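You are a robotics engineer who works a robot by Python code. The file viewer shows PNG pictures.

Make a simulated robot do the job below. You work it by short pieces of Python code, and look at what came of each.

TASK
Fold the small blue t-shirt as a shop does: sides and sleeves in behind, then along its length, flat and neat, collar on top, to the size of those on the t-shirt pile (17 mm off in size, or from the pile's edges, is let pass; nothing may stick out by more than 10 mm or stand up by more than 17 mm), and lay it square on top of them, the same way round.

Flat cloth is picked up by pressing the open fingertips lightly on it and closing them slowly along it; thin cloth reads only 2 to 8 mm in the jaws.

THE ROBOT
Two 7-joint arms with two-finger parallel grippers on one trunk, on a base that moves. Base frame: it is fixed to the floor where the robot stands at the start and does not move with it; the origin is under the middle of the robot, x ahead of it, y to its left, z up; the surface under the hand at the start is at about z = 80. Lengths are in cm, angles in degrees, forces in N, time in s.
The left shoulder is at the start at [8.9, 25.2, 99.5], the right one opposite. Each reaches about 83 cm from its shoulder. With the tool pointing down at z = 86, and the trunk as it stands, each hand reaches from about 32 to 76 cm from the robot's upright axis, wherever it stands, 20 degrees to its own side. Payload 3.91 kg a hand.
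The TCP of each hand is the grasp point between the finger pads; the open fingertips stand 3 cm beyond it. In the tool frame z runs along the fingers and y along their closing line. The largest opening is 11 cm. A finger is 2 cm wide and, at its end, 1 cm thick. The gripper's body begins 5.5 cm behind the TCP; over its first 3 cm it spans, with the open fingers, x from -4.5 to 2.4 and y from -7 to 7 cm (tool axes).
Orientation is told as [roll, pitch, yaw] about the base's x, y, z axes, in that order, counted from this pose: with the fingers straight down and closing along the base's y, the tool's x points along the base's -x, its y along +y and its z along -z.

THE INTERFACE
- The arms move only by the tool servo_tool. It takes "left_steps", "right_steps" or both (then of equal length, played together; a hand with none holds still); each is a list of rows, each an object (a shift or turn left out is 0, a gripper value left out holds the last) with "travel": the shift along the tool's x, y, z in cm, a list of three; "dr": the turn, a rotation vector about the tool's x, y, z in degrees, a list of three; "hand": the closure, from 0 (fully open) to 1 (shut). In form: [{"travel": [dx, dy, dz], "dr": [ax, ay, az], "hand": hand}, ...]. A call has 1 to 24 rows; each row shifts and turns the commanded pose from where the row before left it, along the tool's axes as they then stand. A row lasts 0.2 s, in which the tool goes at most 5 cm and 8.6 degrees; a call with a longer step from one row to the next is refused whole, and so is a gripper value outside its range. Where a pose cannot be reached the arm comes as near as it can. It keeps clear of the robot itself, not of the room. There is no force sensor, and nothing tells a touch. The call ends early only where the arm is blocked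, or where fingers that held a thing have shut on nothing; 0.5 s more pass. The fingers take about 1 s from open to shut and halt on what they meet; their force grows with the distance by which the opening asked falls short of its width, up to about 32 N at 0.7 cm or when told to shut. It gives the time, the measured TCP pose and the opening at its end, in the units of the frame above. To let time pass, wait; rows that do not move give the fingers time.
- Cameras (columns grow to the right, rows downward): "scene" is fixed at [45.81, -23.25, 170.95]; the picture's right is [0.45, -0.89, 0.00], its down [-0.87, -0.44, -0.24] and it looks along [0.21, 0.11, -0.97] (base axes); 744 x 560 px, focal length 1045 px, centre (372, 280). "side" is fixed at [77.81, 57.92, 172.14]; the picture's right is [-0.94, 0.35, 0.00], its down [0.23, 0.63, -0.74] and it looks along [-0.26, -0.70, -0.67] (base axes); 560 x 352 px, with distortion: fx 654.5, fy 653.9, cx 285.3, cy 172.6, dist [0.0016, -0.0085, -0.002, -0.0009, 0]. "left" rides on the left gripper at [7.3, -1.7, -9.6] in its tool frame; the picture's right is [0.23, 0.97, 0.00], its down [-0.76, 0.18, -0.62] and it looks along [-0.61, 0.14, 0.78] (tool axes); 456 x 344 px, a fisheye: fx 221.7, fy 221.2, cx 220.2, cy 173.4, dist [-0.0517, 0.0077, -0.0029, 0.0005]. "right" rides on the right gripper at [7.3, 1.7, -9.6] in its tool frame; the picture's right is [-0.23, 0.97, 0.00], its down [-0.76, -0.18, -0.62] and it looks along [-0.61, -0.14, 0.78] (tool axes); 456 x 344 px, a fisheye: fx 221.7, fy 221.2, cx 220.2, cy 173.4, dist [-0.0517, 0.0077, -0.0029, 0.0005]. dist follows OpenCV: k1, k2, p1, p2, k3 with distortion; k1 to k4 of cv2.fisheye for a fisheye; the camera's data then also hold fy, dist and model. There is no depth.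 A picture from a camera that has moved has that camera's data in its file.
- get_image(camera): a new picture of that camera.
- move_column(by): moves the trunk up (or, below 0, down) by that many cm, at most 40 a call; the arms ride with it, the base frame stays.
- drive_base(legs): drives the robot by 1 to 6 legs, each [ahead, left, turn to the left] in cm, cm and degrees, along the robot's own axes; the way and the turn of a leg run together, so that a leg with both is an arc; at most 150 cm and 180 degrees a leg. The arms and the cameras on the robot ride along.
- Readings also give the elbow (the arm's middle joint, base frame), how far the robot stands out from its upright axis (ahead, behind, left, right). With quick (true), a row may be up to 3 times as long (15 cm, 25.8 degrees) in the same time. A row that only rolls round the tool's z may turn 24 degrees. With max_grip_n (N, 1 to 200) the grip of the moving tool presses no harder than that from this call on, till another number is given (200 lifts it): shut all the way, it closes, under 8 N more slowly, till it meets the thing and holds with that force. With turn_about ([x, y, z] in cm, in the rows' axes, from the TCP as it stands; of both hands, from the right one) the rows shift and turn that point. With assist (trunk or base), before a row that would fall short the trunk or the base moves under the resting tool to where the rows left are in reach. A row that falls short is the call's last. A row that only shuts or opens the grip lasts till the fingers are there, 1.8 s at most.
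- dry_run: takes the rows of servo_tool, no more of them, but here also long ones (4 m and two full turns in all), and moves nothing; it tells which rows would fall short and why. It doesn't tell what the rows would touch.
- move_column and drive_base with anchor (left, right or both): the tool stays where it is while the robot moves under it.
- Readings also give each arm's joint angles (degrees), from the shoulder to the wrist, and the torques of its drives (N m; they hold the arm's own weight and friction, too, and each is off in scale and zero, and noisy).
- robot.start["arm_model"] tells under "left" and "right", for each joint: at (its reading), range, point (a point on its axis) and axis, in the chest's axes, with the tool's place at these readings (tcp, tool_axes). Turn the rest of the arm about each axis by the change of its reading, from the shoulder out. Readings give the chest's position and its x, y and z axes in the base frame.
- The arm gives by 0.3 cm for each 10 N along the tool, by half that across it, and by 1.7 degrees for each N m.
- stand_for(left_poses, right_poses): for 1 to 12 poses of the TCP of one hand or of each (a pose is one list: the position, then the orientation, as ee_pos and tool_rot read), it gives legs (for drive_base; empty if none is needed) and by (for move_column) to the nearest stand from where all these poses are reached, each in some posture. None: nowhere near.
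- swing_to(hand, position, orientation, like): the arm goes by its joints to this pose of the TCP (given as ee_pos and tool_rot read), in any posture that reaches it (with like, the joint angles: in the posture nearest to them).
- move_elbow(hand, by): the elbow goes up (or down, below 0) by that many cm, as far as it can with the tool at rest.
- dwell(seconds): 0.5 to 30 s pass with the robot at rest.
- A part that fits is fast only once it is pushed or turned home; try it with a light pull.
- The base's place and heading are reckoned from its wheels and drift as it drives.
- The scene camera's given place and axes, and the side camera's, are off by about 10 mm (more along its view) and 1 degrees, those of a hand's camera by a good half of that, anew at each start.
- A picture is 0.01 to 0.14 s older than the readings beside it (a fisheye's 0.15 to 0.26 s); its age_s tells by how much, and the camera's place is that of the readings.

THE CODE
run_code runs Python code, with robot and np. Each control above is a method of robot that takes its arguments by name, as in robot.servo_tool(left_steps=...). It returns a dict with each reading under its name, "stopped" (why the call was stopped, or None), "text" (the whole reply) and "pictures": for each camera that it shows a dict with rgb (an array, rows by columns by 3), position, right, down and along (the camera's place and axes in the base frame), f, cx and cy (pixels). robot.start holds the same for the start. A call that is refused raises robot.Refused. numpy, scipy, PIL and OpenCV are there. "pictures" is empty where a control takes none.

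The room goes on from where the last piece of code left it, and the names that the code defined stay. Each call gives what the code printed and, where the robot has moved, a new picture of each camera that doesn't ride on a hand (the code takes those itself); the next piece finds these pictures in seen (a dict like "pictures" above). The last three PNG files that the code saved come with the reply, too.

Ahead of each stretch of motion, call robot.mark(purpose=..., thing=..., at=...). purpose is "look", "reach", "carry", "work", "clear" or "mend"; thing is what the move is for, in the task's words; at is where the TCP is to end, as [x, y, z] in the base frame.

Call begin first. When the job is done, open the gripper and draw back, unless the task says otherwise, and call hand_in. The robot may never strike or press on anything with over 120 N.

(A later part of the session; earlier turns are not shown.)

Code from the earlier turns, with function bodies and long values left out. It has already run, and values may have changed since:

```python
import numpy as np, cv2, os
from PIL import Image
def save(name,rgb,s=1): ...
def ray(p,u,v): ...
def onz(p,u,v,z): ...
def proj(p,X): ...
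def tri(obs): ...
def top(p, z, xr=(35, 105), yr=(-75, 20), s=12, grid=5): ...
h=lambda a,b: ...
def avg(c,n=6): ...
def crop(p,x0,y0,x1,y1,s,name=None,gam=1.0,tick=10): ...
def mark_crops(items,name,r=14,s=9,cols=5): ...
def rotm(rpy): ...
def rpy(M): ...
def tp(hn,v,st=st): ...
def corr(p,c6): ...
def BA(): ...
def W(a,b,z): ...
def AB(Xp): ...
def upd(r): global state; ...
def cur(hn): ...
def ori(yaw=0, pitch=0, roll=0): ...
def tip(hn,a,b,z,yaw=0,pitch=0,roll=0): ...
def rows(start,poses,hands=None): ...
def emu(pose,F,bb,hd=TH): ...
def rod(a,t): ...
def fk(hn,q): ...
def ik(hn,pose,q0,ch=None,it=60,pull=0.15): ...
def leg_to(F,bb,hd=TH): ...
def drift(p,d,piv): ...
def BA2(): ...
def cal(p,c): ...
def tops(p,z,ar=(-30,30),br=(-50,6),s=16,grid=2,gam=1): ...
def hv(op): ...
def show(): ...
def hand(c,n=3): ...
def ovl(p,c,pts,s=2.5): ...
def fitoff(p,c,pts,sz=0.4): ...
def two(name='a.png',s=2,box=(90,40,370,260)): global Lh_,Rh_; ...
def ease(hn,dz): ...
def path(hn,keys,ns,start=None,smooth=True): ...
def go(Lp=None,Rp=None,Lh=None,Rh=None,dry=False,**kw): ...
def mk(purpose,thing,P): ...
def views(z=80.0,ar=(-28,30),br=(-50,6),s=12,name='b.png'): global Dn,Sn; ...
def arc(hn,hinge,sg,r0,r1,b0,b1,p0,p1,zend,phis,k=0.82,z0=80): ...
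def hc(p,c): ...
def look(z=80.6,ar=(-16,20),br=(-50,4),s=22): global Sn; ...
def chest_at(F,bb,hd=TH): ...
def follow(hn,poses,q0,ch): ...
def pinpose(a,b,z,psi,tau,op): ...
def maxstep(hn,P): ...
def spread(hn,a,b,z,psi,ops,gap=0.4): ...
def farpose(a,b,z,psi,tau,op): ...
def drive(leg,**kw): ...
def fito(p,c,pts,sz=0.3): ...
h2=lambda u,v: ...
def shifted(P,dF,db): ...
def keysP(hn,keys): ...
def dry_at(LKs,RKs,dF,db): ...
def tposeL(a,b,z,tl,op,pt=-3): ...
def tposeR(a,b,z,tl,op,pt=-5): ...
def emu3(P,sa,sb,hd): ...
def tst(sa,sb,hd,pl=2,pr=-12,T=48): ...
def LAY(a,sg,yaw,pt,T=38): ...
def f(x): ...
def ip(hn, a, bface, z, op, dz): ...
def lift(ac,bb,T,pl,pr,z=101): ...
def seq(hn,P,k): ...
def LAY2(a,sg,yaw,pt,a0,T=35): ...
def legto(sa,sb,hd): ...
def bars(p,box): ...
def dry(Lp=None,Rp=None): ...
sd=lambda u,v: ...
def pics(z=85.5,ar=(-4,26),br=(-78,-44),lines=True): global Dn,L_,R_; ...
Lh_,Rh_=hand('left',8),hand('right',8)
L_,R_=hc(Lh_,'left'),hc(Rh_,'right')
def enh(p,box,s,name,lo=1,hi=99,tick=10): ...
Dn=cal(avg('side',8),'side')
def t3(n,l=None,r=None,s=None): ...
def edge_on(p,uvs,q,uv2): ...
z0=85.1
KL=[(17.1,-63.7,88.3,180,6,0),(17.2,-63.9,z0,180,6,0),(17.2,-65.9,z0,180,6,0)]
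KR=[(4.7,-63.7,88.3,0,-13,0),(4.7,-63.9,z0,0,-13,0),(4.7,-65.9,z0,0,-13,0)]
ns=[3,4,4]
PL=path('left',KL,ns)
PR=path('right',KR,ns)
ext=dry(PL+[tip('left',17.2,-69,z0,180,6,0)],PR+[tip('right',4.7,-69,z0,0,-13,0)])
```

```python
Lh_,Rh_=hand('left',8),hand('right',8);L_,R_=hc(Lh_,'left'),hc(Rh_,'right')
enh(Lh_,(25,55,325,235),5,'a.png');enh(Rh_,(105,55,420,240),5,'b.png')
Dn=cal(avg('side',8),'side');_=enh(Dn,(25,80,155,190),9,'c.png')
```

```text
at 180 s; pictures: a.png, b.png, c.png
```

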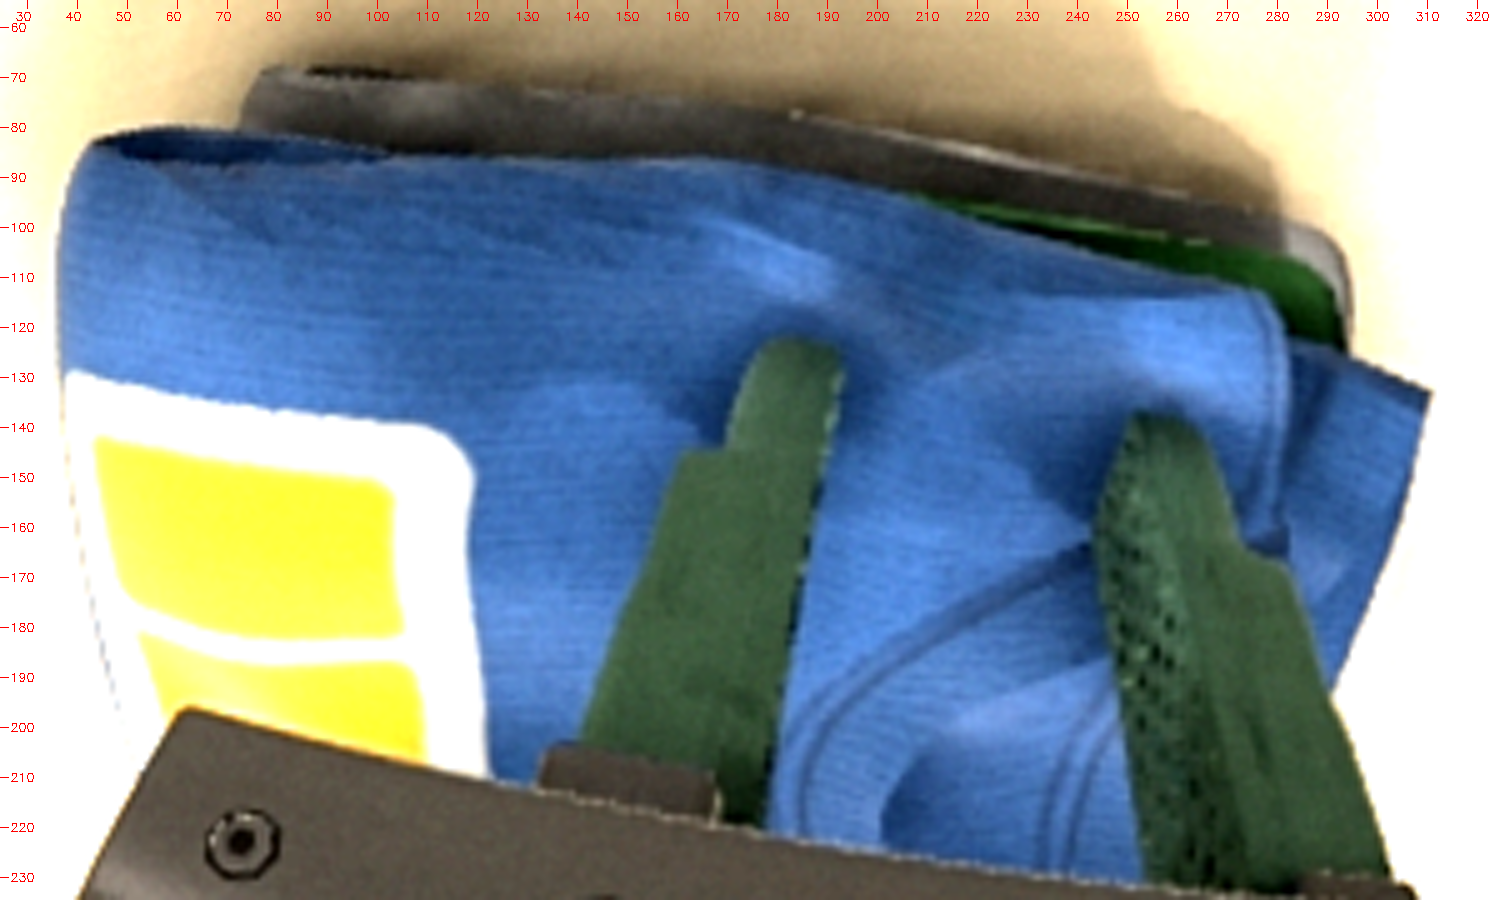

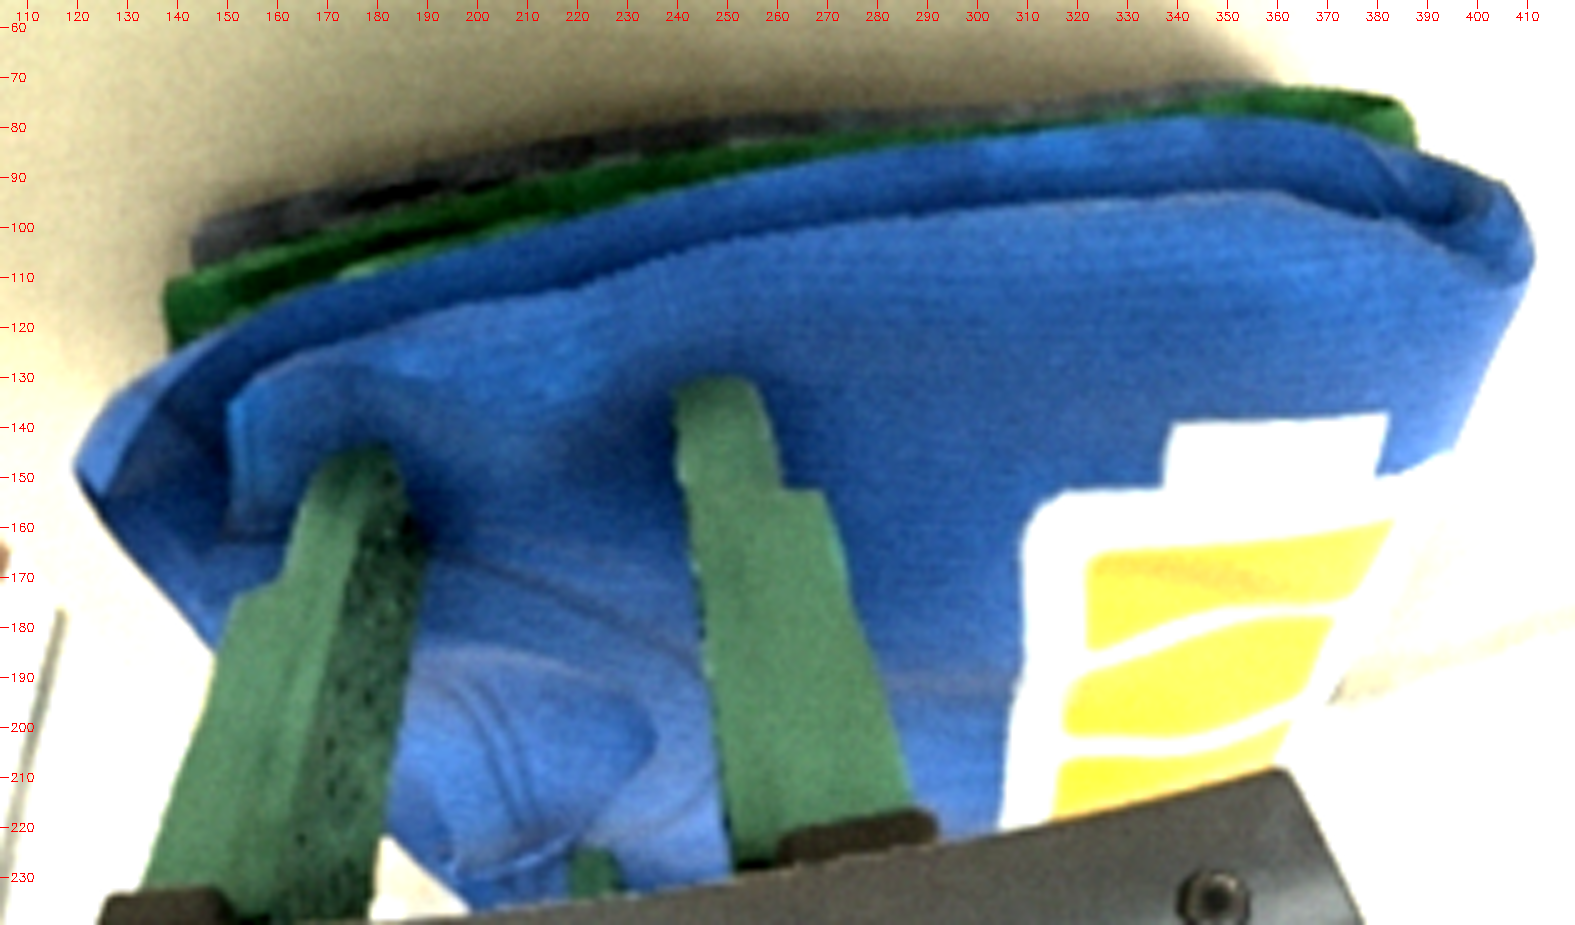

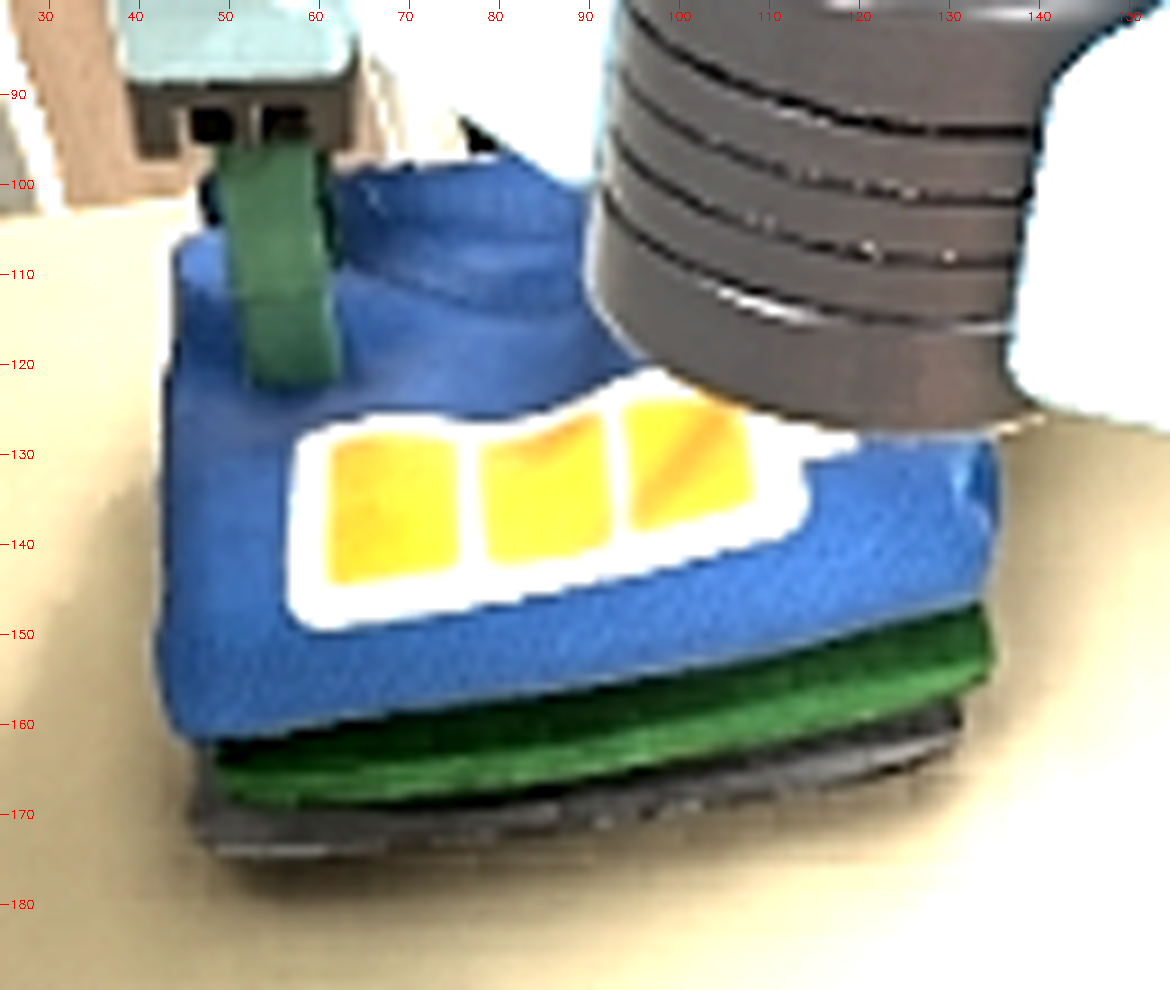

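```python
t3('far bar c/f',(103,151),None,(61.5,129));t3('far bar c/n',(105,182),(316,207),(75,128.5));t3('far bar f/f',(43.5,142),None,(61.5,144.5));t3('far bar f/n',(49,174),(362,199),(75.5,142.5))
t3('near bar f/f',None,(376,174),(94.5,138.5));t3('near bar f/n',None,(383,158.5),(108,134.5));t3('knob f/n',None,(382,137),(120,129))
t3('far shoulder',(277,113),None,(44.5,106));t3('far hem corner',(311,133),None,(48,99))
print('hem L/side');edge_on(L_,[(311,133),(303,165),(292,192)],Dn,[(63,98.7),(80,96.7)])
print('hem R/side');edge_on(R_,[(119.5,148),(135,170),(148,186),(182,222)],Dn,[(63,98.7),(80,96.7)])
for z in(84.5,85,85.5,86):
    print(z,'near sh',AB(onz(R_,150,135,z)),'near neck/sh',AB(onz(R_,149.5,162,z)),'far neck/sh',AB(onz(L_,278,160,z)),'R loop',AB(onz(R_,411,106,z)),'L loop',AB(onz(L_,39,90,z)))
print('green near sh corner',AB(onz(R_,137.5,111,82.2)),'green near fold corner',AB(onz(R_,384,74,82.2)),'green far sh',AB(onz(L_,290,111,82.4)))
t3('green near fold corner',None,(385,76),(134,153));t3('grey far fold corner',(78,69),None,(47,173))
t3('blue near loop low',None,(405,91),(133,146));t3('blue far loop',(44,83),None,(44.5,160))
```

```text
far bar c/f [ 15.91 -58.6   86.58] [0.0, 0.0] 
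far bar c/n [ 13.23 -58.34  86.37] [0.16, 0.17, 0.04] ('| LR', array([ 13.2 , -58.33,  86.34]))
far bar f/f [ 15.87 -53.34  86.73] [0.03, 0.03] 
far bar f/n [ 13.1  -53.22  86.78] [0.12, 0.1, 0.07] ('| LR', array([ 13.03, -53.23,  86.77]))
near bar f/f [  9.24 -53.09  86.93] [0.26, 0.26] 
near bar f/n [  6.6  -53.53  87.2 ] [0.13, 0.13] 
knob f/n [  4.12 -54.68  87.26] [0.15, 0.15] 
far shoulder [ 19.88 -68.82  85.55] [0.28, 0.28] 
far hem corner [ 19.21 -71.81  85.17] [0.25, 0.25] 
hem L/side
   [ 19.4  -71.68  85.08]
   [ 16.6  -72.56  84.41]
   [ 13.78 -72.96  84.07]
hem R/side
   [  3.76 -73.2   83.66]
   [  6.54 -73.29  83.67]
   [  8.79 -73.12  83.84]
   [ 14.88 -72.03  84.74]
84.5 near sh [  2.73 -69.75  84.5 ] near neck/sh [  5.19 -70.99  84.5 ] far neck/sh [ 16.58 -70.37  84.5 ] R loop [  3.8  -49.09  84.5 ] L loop [ 19.02 -51.09  84.5 ]
85 near sh [  2.36 -69.47  85.  ] near neck/sh [  4.7  -70.66  85.  ] far neck/sh [ 16.82 -70.14  85.  ] R loop [  3.38 -49.76  85.  ] L loop [ 19.17 -51.57  85.  ]
85.5 near sh [  1.98 -69.2   85.5 ] near neck/sh [  4.21 -70.32  85.5 ] far neck/sh [ 17.05 -69.9   85.5 ] R loop [  2.95 -50.43  85.5 ] L loop [ 19.31 -52.06  85.5 ]
86 near sh [  1.61 -68.92  86.  ] near neck/sh [  3.72 -69.99  86.  ] far neck/sh [ 17.29 -69.67  86.  ] R loop [  2.53 -51.1   86.  ] L loop [ 19.46 -52.55  86.  ]
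green near sh corner [  1.95 -70.93  82.2 ] green near fold corner [  2.1 -51.2  82.2] green far sh [ 19.88 -70.8   82.4 ]
green near fold corner [  2.12 -51.7   82.91] [0.22, 0.22] 
grey far fold corner [ 20.07 -52.61  80.59] [0.05, 0.05] 
blue near loop low [  2.04 -51.27  85.12] [0.2, 0.2] 
blue far loop [ 19.63 -51.85  84.65] [0.0, 0.0]
at 180 s; pictures: none, as the robot has not moved
```

```python
n=6;ops=np.linspace(3.6,1.25,n+1)[1:]
PL=[tip('left',17.2,-65.9-(3.6-o)/2*0.95,z0,180,6,0) for o in ops];PR=[tip('right',4.7,-65.9-(3.6-o)/2*0.95,z0,0,-13,0) for o in ops]
H=[hv(o) for o in ops]
mk('work','smooth the blue t-shirt on the pile',PL)
go(PL,PR,H,H)
def pics2(lb=(25,55,325,235),rb=(105,55,420,240)):
    global Lh_,Rh_,L_,R_,Dn,Dprev
    Dprev=Dn
    Lh_,Rh_=hand('left',6),hand('right',6);L_,R_=hc(Lh_,'left'),hc(Rh_,'right')
    enh(Lh_,lb,5,'a.png');enh(Rh_,rb,5,'b.png')
    Dn=cal(avg('side',6),'side');enh(Dn,(25,80,155,190),9,'c.png')
    print('cams',AB(L_['position']),AB(R_['position']))
pics2()
```

```text
left tip [ 17.2  -66.99  85.05] yaw,pitch,roll [179.9   6.   -0.1] open 1.22 q [141.7, 7.9, -104.5, 63.0, -76.3, 84.5, 69.4] tq [21.36, 2.08, 6.0, -2.48, 0.12, -0.19, 0.06]
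right tip [  4.71 -66.95  85.07] yaw,pitch,roll [ -0.1 -13.2   0.4] open 1.18 q [138.2, 13.9, -92.3, 97.0, 89.8, -83.6, 67.1] tq [16.18, 1.21, 7.18, -1.41, -0.16, -0.21, 0.05]
t 181.4 stopped None chest [28.72, -47.0, 100.67]
cams [ 22.95 -65.23  97.87] [ -5.43 -64.86  95.34]
at 185 s; pictures: scene, side, a.png, b.png, c.png
```

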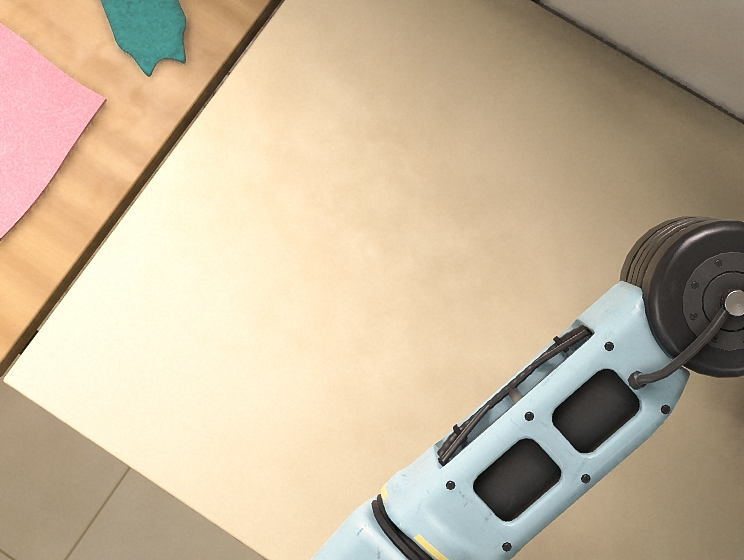

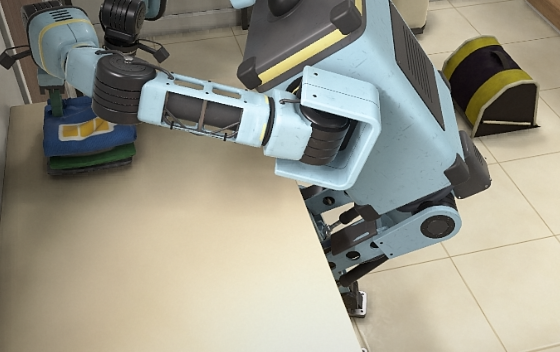

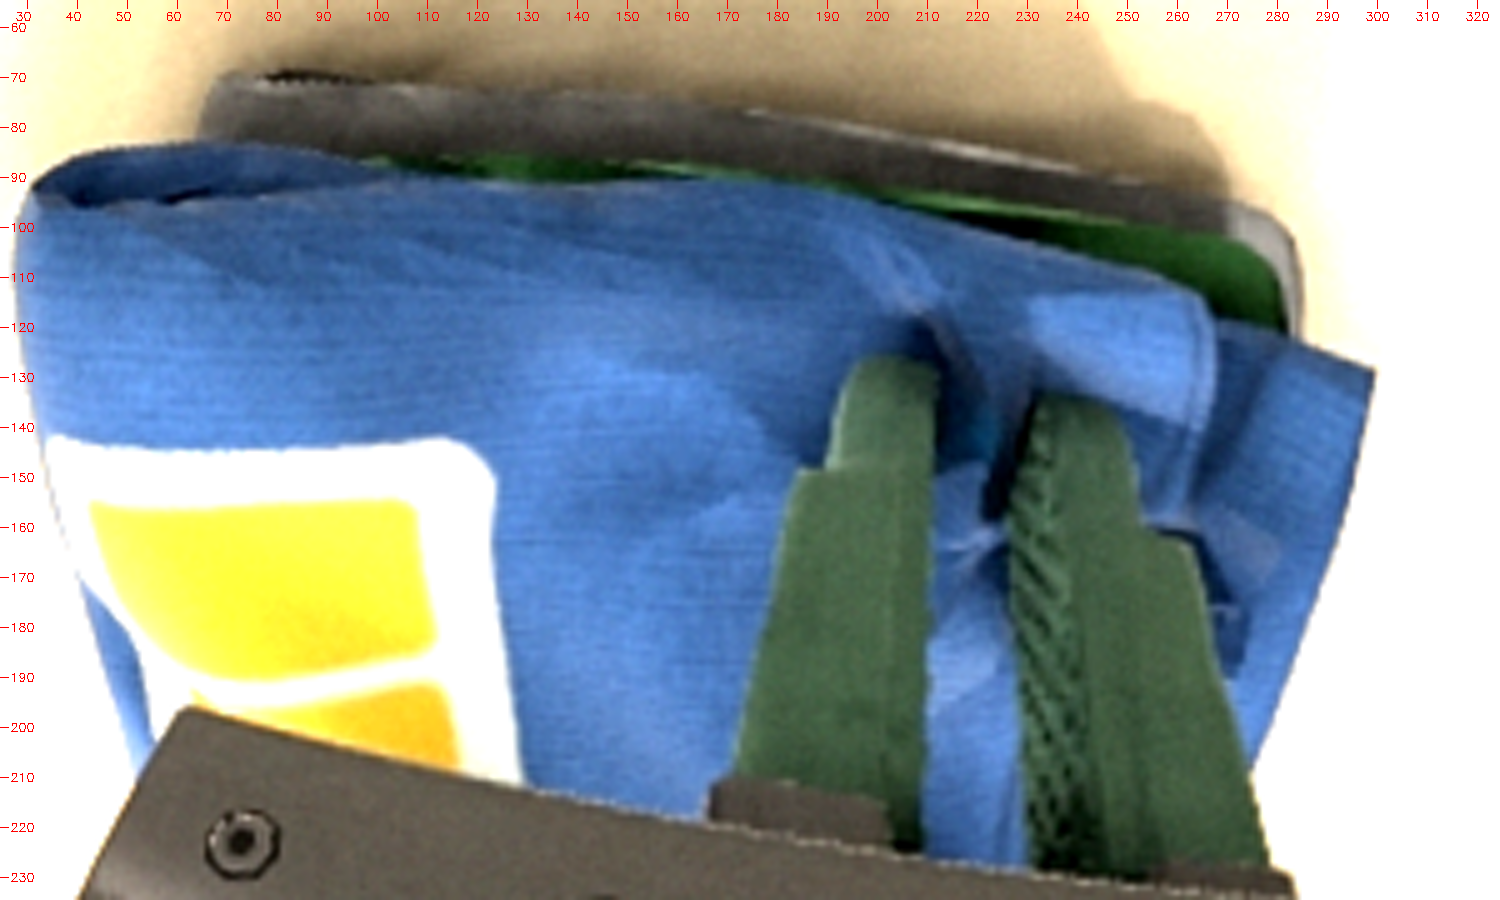

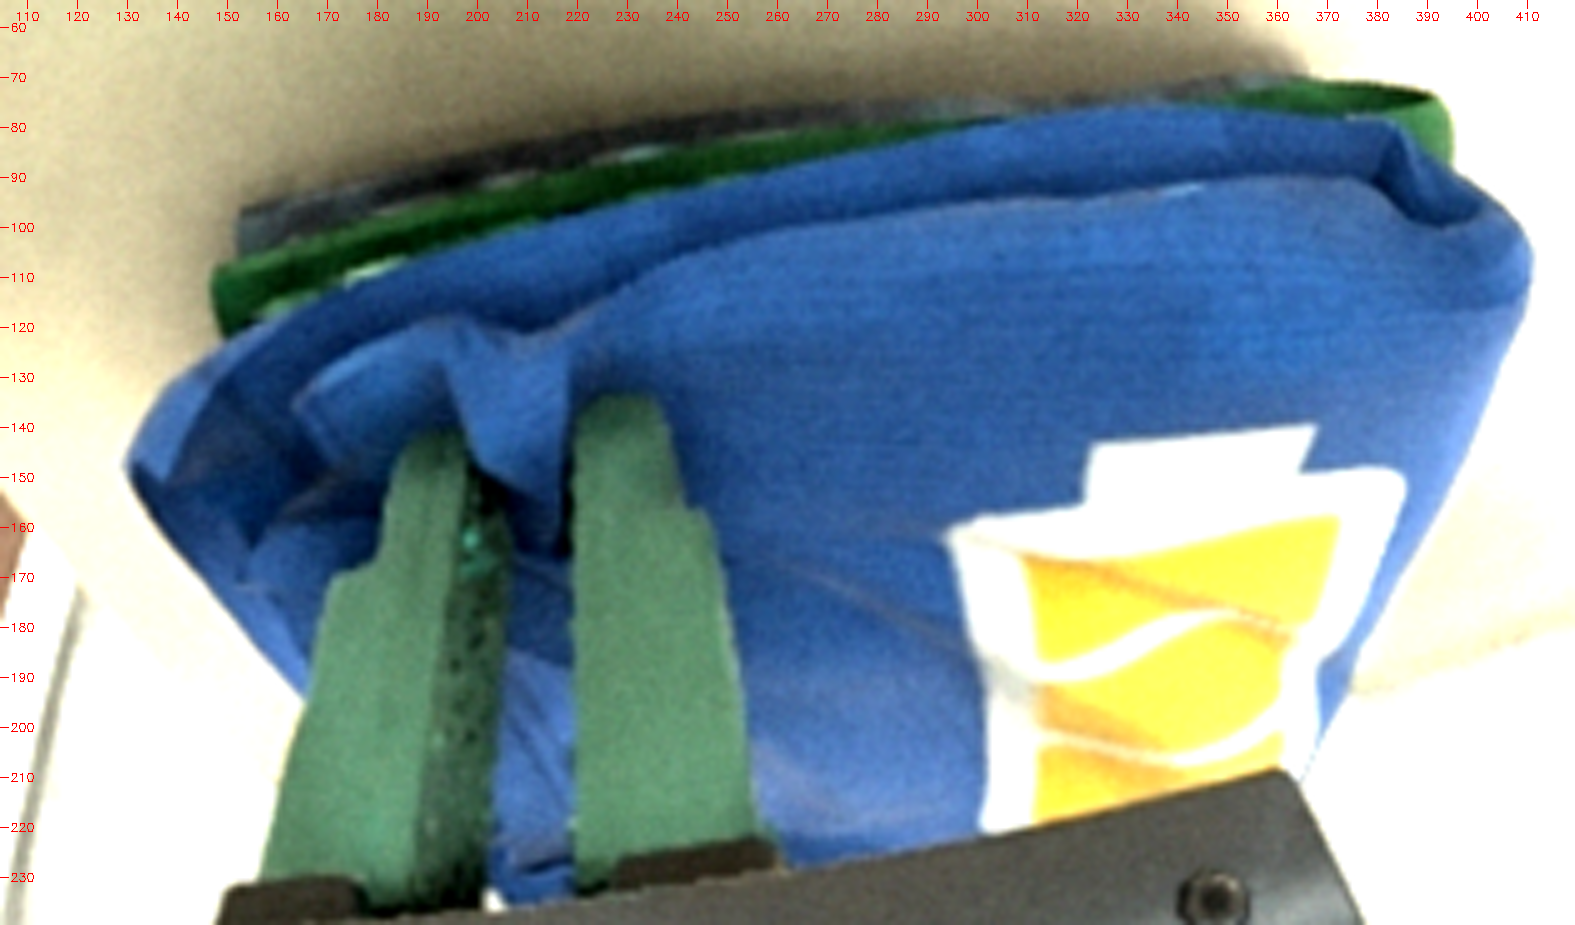

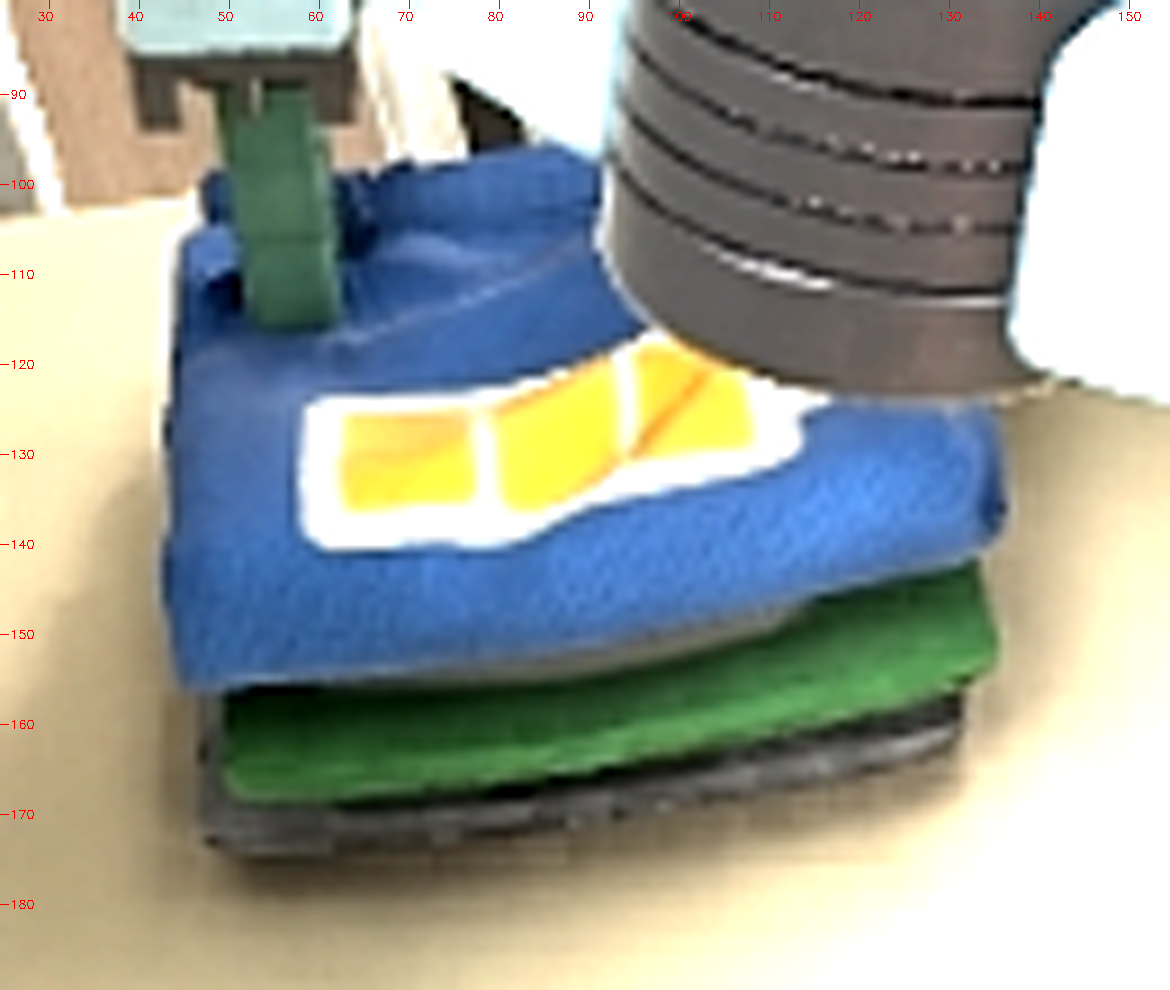

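```python
t3('far bar c/f',(107,154.5),None,(62.5,125.5));t3('far bar c/n',(112,185),(312,204),(77.5,125));t3('far bar f/f',(42.5,155),None,(63,136))
t3('near bar f/f',None,(362,181),(95,130.5));t3('near bar f/n',None,(372,158),(108.5,128.5));t3('mid bar f/f',None,(360,194),(81,136.5))
t3('far shoulder',(264,113),None,(45.5,105));t3('far hem corner',(299.5,128),None,(48,99))
t3('green near fold corner',None,(392,74),(134.5,153));t3('grey far fold corner',(69,69.5),None,(47.5,172.5))
t3('blue near loop low',None,(383,78),(135,138));t3('blue near loop ext',None,(410,103),(134,128));t3('blue far loop low',(45,85),None,(45.5,155));t3('blue far loop ext',(31,93),None,(43.5,146))
for z in(85,86,87):
    print(z,'R loop',AB(onz(R_,411,106,z)),'L loop',AB(onz(L_,28,108,z)),'side',AB(onz(Dn,50,155.5,z-2)),AB(onz(Dn,128,142,z-2)))
```

```text
far bar c/f [ 15.7  -59.95  86.45] [0.04, 0.04] 
far bar c/n [ 12.84 -59.86  86.07] [0.19, 0.19, 0.04] ('| LR', array([ 12.89, -59.86,  86.08]))
far bar f/f [ 15.39 -54.94  87.55] [0.04, 0.04] 
near bar f/f [  9.19 -55.78  87.05] [0.03, 0.03] 
near bar f/n [  6.44 -55.76  87.02] [0.1, 0.1] 
mid bar f/f [ 12.04 -54.86  86.77] [0.04, 0.04] 
far shoulder [ 19.68 -69.13  85.56] [0.29, 0.29] 
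far hem corner [ 19.28 -71.99  85.04] [0.28, 0.28] 
green near fold corner [  2.02 -51.87  82.75] [0.23, 0.23] 
grey far fold corner [ 20.   -52.68  80.64] [0.0, 0.0] 
blue near loop low [  1.41 -54.52  84.49] [0.26, 0.26] 
blue near loop ext [  1.31 -54.24  87.35] [0.15, 0.15] 
blue far loop low [ 19.48 -53.22  84.77] [0.05, 0.05] 
blue far loop ext [ 19.42 -53.57  86.8 ] [0.08, 0.08] 
85 R loop [  3.37 -50.9   85.  ] L loop [ 17.66 -51.15  85.  ] side [ 18.99 -55.06  83.  ] [  3.24 -55.59  83.  ]
86 R loop [  2.52 -52.25  86.  ] L loop [ 18.07 -52.24  86.  ] side [ 18.74 -53.81  84.  ] [  3.18 -54.34  84.  ]
87 R loop [  1.67 -53.6   87.  ] L loop [ 18.48 -53.33  87.  ] side [ 18.5  -52.57  85.  ] [  3.12 -53.08  85.  ]
at 185 s; pictures: none, as the robot has not moved
```

```python
b0=-65.9-(3.6-1.25)/2*0.95
n=6;ops=np.linspace(1.25,3.8,n+1)[1:]
PL=[tip('left',17.2,b0-(o-1.25)/2,z0,180,6,0) for o in ops];PR=[tip('right',4.7,b0-(o-1.25)/2,z0,0,-13,0) for o in ops]
H=[hv(o) for o in ops]
be=b0-(3.8-1.25)/2
for z,db in((z0,0),(85.9,0),(87.2,-0.1),(88.5,-0.4),(89.3,-0.9)):
    PL.append(tip('left',17.2,be+db,z,180,6,0));PR.append(tip('right',4.7,be+db,z,0,-13,0));H.append(None)
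t=dry(PL,PR);print(t)
mk('work','smooth the blue t-shirt on the pile',PL)
go(PL,PR,H,H)
pics2((25,40,325,235),(105,35,420,230))
```

```text
every row is in reach
left tip [ 17.18 -69.22  89.22] yaw,pitch,roll [179.9   6.1  -0.2] open 3.81 q [143.9, 2.6, -102.4, 54.2, -74.5, 89.2, 66.4] tq [20.93, 2.39, 5.48, -2.95, -0.05, -0.12, 0.1]
right tip [  4.72 -69.21  89.23] yaw,pitch,roll [ -0.1 -12.8   0.2] open 3.77 q [141.5, 16.6, -89.9, 96.0, 93.9, -87.0, 63.3] tq [17.15, 0.49, 8.12, -2.0, -0.12, 0.05, 0.03]
t 188.0 stopped None chest [28.73, -46.99, 100.76]
cams [ 22.93 -67.45 102.03] [ -5.36 -67.07  99.57]
at 188 s; pictures: scene, side, a.png, b.png, c.png
```

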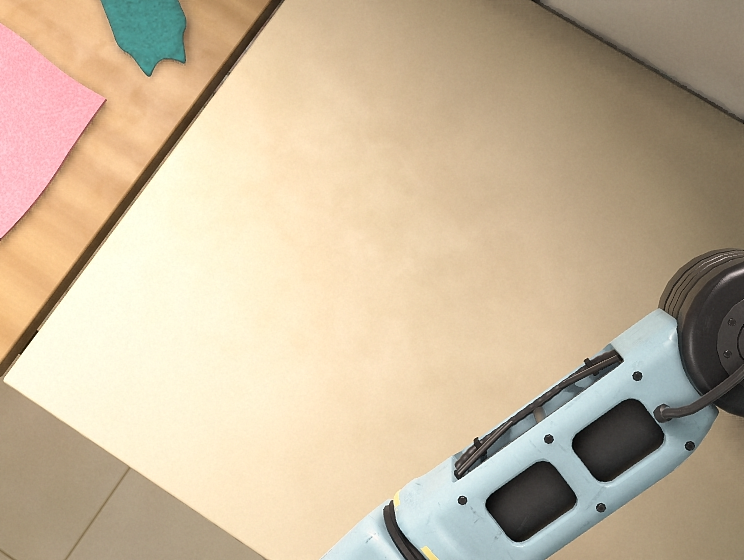

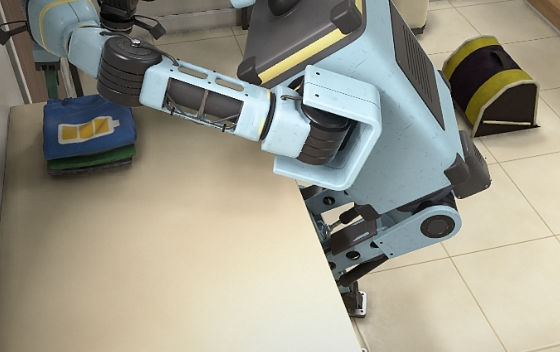

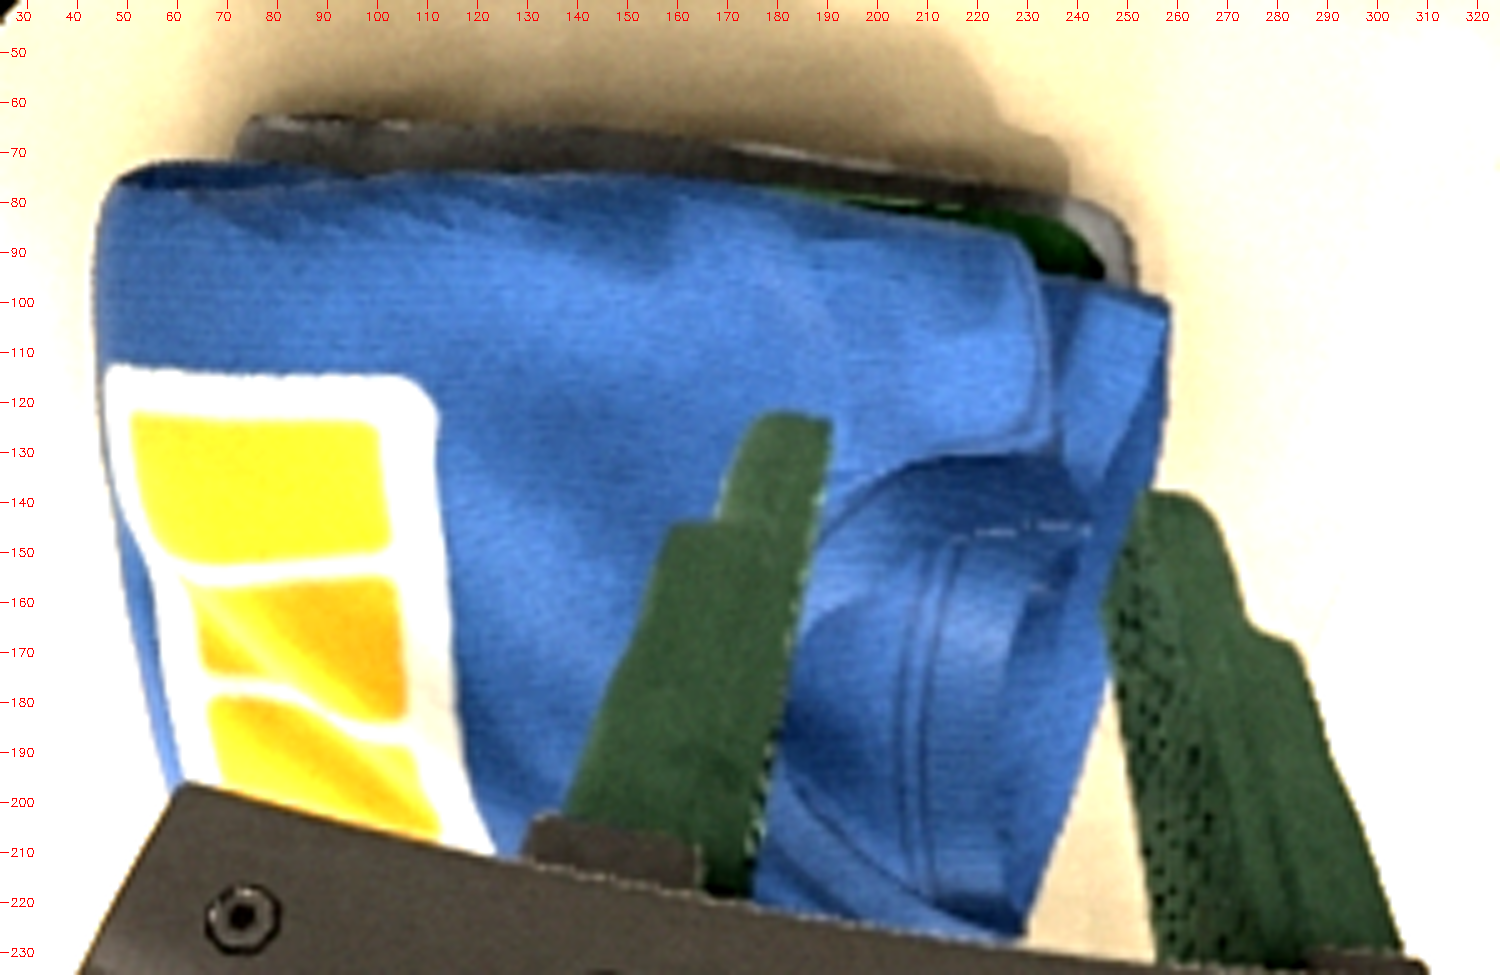

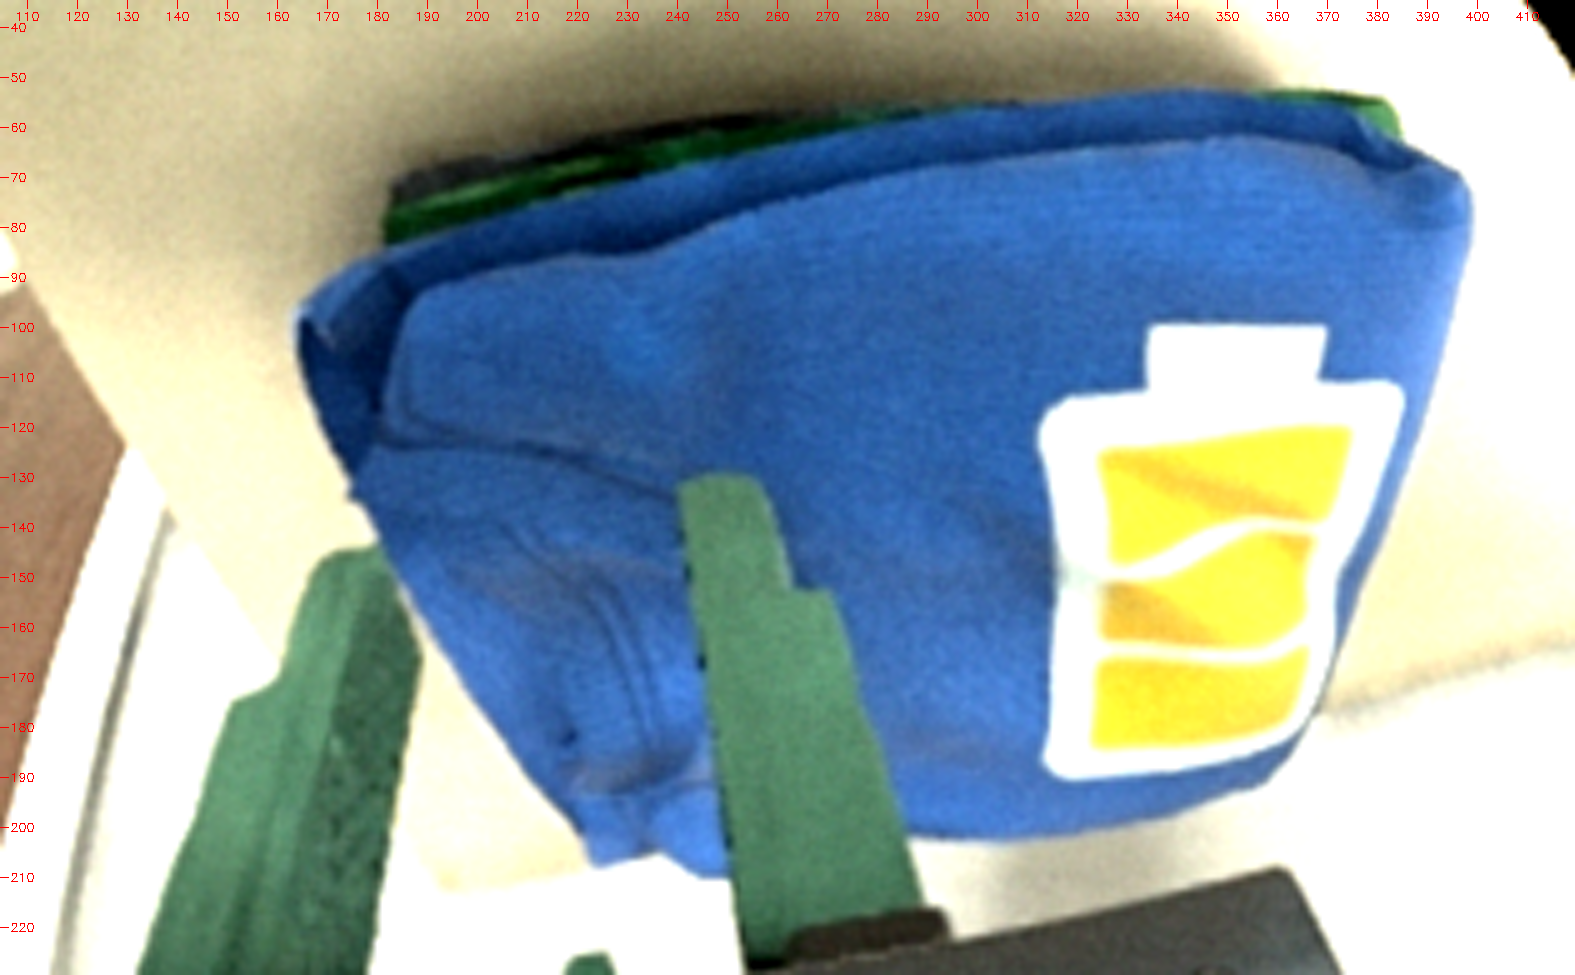

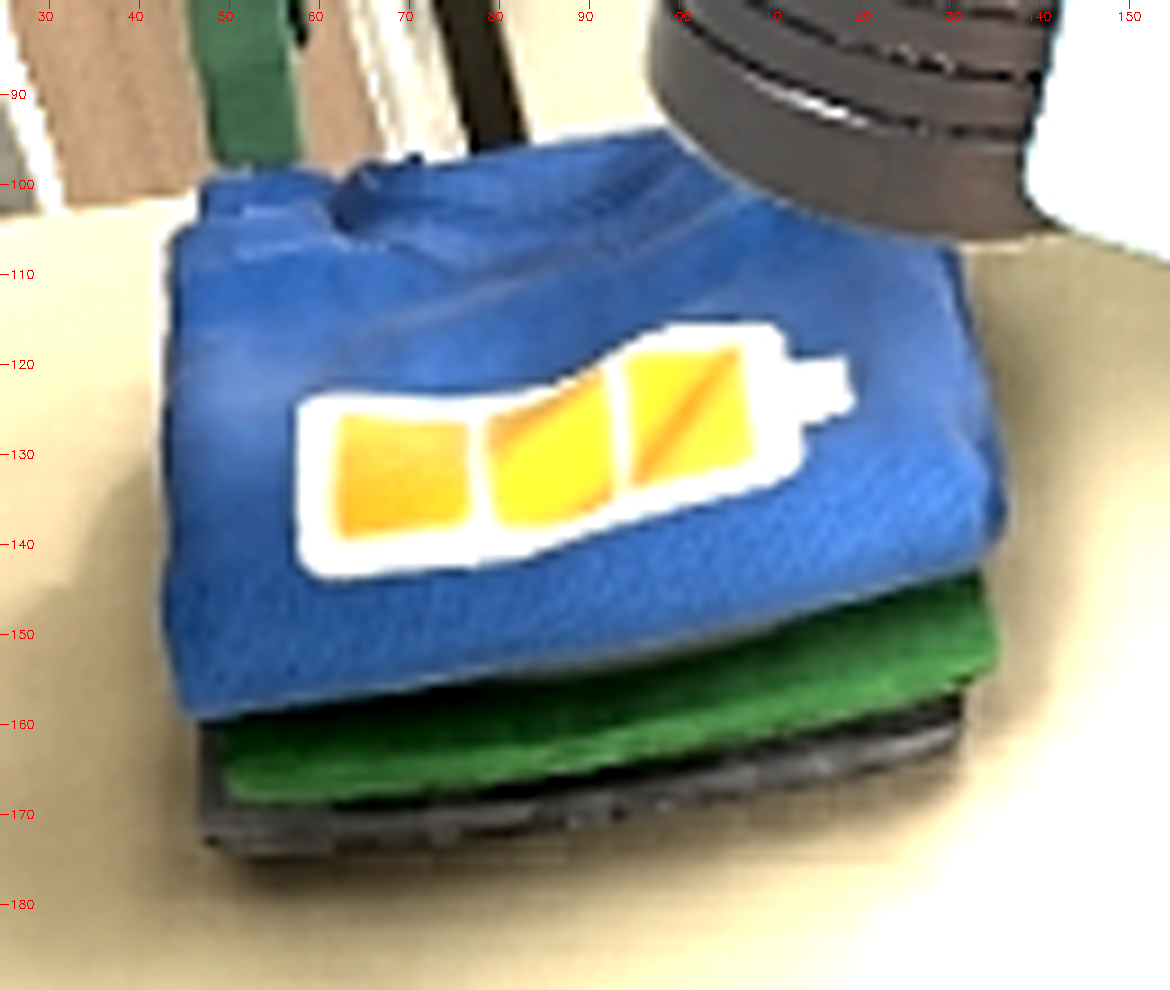

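```python
t3('far bar c/f',(99,124),(323,184),(62.5,125.5));t3('far bar c/n',(103,149),(324.5,166),(77,126.5));t3('far bar f/f',(51,122),(361,179),(62.5,139));t3('far bar f/n',(58,151),(366,164),(77,137.5))
t3('near bar f/f',(66,180),(368,137.5),(95,133.5));t3('near bar f/n',None,(375,120),(108,130));t3('near bar c/n',None,(324,125),(106.5,118.5));t3('near bar c/f',(107,188),(327,147),(94.5,119));t3('knob f/n',None,(370,100),(119.5,125));t3('knob c/n',None,(334,99.5),(118,119.5))
t3('far shoulder',(228,87),(244,209),(45,105));t3('far hem corner',(258,100),(223,207),(47.5,99));t3('far collar tip',(242,145),(220,192),(66,98));t3('far neck/sh',(236,128),(233,199),(61.5,103))
t3('back neck mid stitch',(205,185),(230,163));t3('far back neck corner',(238,159),(218,182),(71,97))
print('hem L/R');edge_on(L_,[(255,135),(246,176),(238,200),(229,226)],R_,[(185,150),(210,190)])
for z in(84.5,85,85.5,86,86.5):
    print(z,'near sh',AB(onz(R_,188,92,z)),'near neck/sh',AB(onz(R_,180,122,z)),'near tip',AB(onz(R_,174,134,z)),'near hem c',AB(onz(R_,164,98,z)),'R loop',AB(onz(R_,398,72,z)),'L loop',AB(onz(L_,46,80,z)))
Image.fromarray(np.hstack([tops(L_,85.5,(-4,26),(-78,-44),24,gam=.7),tops(R_,85.5,(-4,26),(-78,-44),24,gam=.7)])).save('a.png')
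```

```text
far bar c/f [ 15.69 -59.38  86.65] [0.21, 0.24, 0.16] ('| LR', array([ 15.74, -59.27,  86.48]))
far bar c/n [ 13.01 -59.4   85.98] [0.23, 0.22, 0.11] ('| LR', array([ 13.1 , -59.36,  85.93]))
far bar f/f [ 15.56 -54.27  87.17] [0.16, 0.18, 0.12] ('| LR', array([ 15.56, -54.16,  87.04]))
far bar f/n [ 12.7  -54.52  87.  ] [0.28, 0.26, 0.12] ('| LR', array([ 12.61, -54.56,  87.03]))
near bar f/f [  9.16 -55.05  86.73] [0.05, 0.18, 0.17] ('| LR', array([  9.08, -54.95,  86.59]))
near bar f/n [  6.53 -55.14  87.13] [0.12, 0.12] 
near bar c/n [  6.83 -60.22  86.41] [0.02, 0.02] 
near bar c/f [  9.26 -59.98  86.75] [0.23, 0.21, 0.13] ('| LR', array([  9.33, -59.91,  86.64]))
knob f/n [  4.2  -56.33  87.11] [0.07, 0.07] 
knob c/n [  4.47 -59.45  86.24] [0.04, 0.04] 
far shoulder [ 19.89 -69.11  85.58] [0.38, 0.23, 0.39] ('| LR', array([ 20.24, -69.07,  85.36]))
far hem corner [ 19.43 -71.76  85.13] [0.34, 0.25, 0.39] ('| LR', array([ 19.73, -71.74,  84.85]))
far collar tip [ 15.46 -71.38  85.23] [0.32, 0.3, 0.27] ('| LR', array([ 15.68, -71.37,  85.19]))
far neck/sh [ 16.75 -70.22  85.27] [0.58, 0.53, 0.61] ('| LR', array([ 17.17, -70.25,  85.51]))
back neck mid stitch [ 10.92 -69.23  85.2 ] [0.2, 0.2] 
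far back neck corner [ 14.13 -71.39  85.08] [0.32, 0.49, 0.22] ('| LR', array([ 14.15, -71.36,  84.88]))
hem L/R
   [ 15.9  -73.18  82.69]
   [ 10.75 -73.94  81.98]
   [  8.   -73.73  82.9 ]
   [  4.77 -73.48  84.01]
84.5 near sh [  2.6  -70.65  84.5 ] near neck/sh [  5.26 -72.24  84.5 ] near tip [  6.4  -73.22  84.5 ] near hem c [  2.54 -72.65  84.5 ] R loop [  2.82 -50.86  84.5 ] L loop [ 18.89 -51.48  84.5 ]
85 near sh [  2.33 -70.54  85.  ] near neck/sh [  4.91 -72.06  85.  ] near tip [  6.01 -73.02  85.  ] near hem c [  2.28 -72.47  85.  ] R loop [  2.55 -51.4   85.  ] L loop [ 19.01 -51.94  85.  ]
85.5 near sh [  2.07 -70.42  85.5 ] near neck/sh [  4.56 -71.89  85.5 ] near tip [  5.62 -72.81  85.5 ] near hem c [  2.02 -72.28  85.5 ] R loop [  2.28 -51.93  85.5 ] L loop [ 19.12 -52.39  85.5 ]
86 near sh [  1.81 -70.3   86.  ] near neck/sh [  4.21 -71.72  86.  ] near tip [  5.23 -72.61  86.  ] near hem c [  1.75 -72.1   86.  ] R loop [  2.01 -52.47  86.  ] L loop [ 19.24 -52.85  86.  ]
86.5 near sh [  1.54 -70.18  86.5 ] near neck/sh [  3.85 -71.55  86.5 ] near tip [  4.84 -72.41  86.5 ] near hem c [  1.49 -71.91  86.5 ] R loop [  1.74 -53.01  86.5 ] L loop [ 19.36 -53.3   86.5 ]
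at 188 s; pictures: a.png
```

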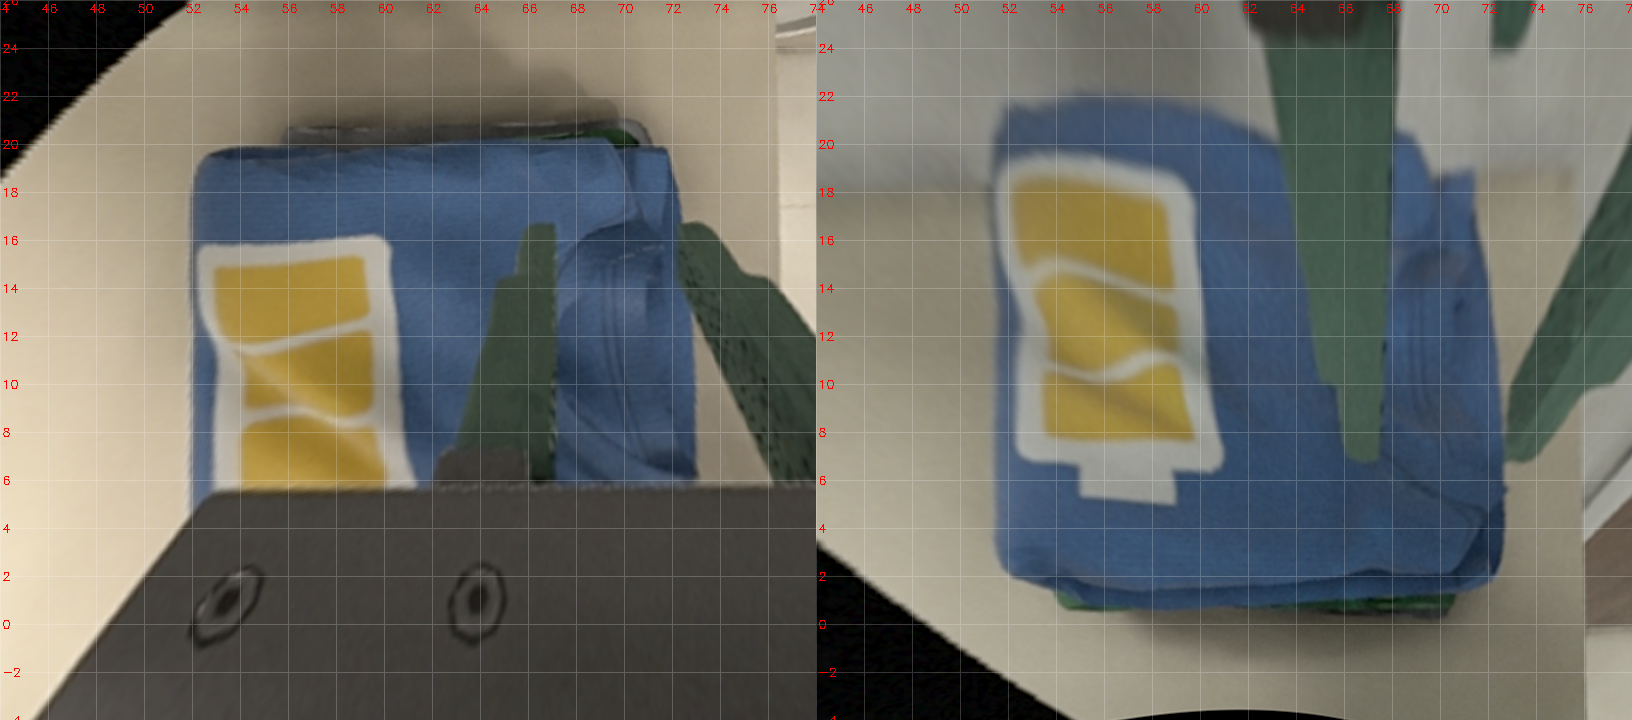

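```python
KL=[(18.0,-73.3,88.0,180,9,10),(18.3,-74.4,85.5,180,10,15),(18.3,-74.3,83.3,180,10,15),(18.3,-72.2,83.3,180,10,15)]
KR=[(3.7,-73.6,88.0,0,-11,-10),(3.4,-74.9,85.5,0,-10,-15),(3.4,-74.8,83.3,0,-10,-15),(3.4,-72.5,83.3,0,-10,-15)]
ns=[4,2,3,6]
PL=path('left',KL,ns);PR=path('right',KR,ns)
H=[hv(2.5),hv(1.2),1,1]+[None]*11
t=dry(PL,PR);print(t,maxstep('left',PL))
if t.startswith('every'):
    mk('work','square the blue t-shirt on the pile',PL)
    go(PL,PR,H,H)
    pics2((25,40,325,235),(105,35,420,230))
```

```text
every row is in reach (np.float64(1.41), np.float64(3.19))
left tip [ 18.34 -72.22  83.3 ] yaw,pitch,roll [180.2  10.   15. ] open 0.0 q [137.3, 10.0, -101.1, 66.3, -80.8, 68.8, 71.2] tq [20.89, 1.02, 6.87, -2.9, 0.02, -0.19, 0.07]
right tip [  3.38 -72.55  83.24] yaw,pitch,roll [ -0.1 -10.1 -14.9] open 0.0 q [140.8, 13.0, -99.4, 97.7, 88.6, -92.2, 68.2] tq [16.48, 1.36, 7.82, -1.34, -0.21, -0.05, 0.01]
t 191.5 stopped None chest [28.71, -47.01, 100.74]
cams [ 23.33 -67.38  95.56] [ -6.06 -67.29  93.07]
at 192 s; pictures: scene, side, a.png, b.png, c.png
```

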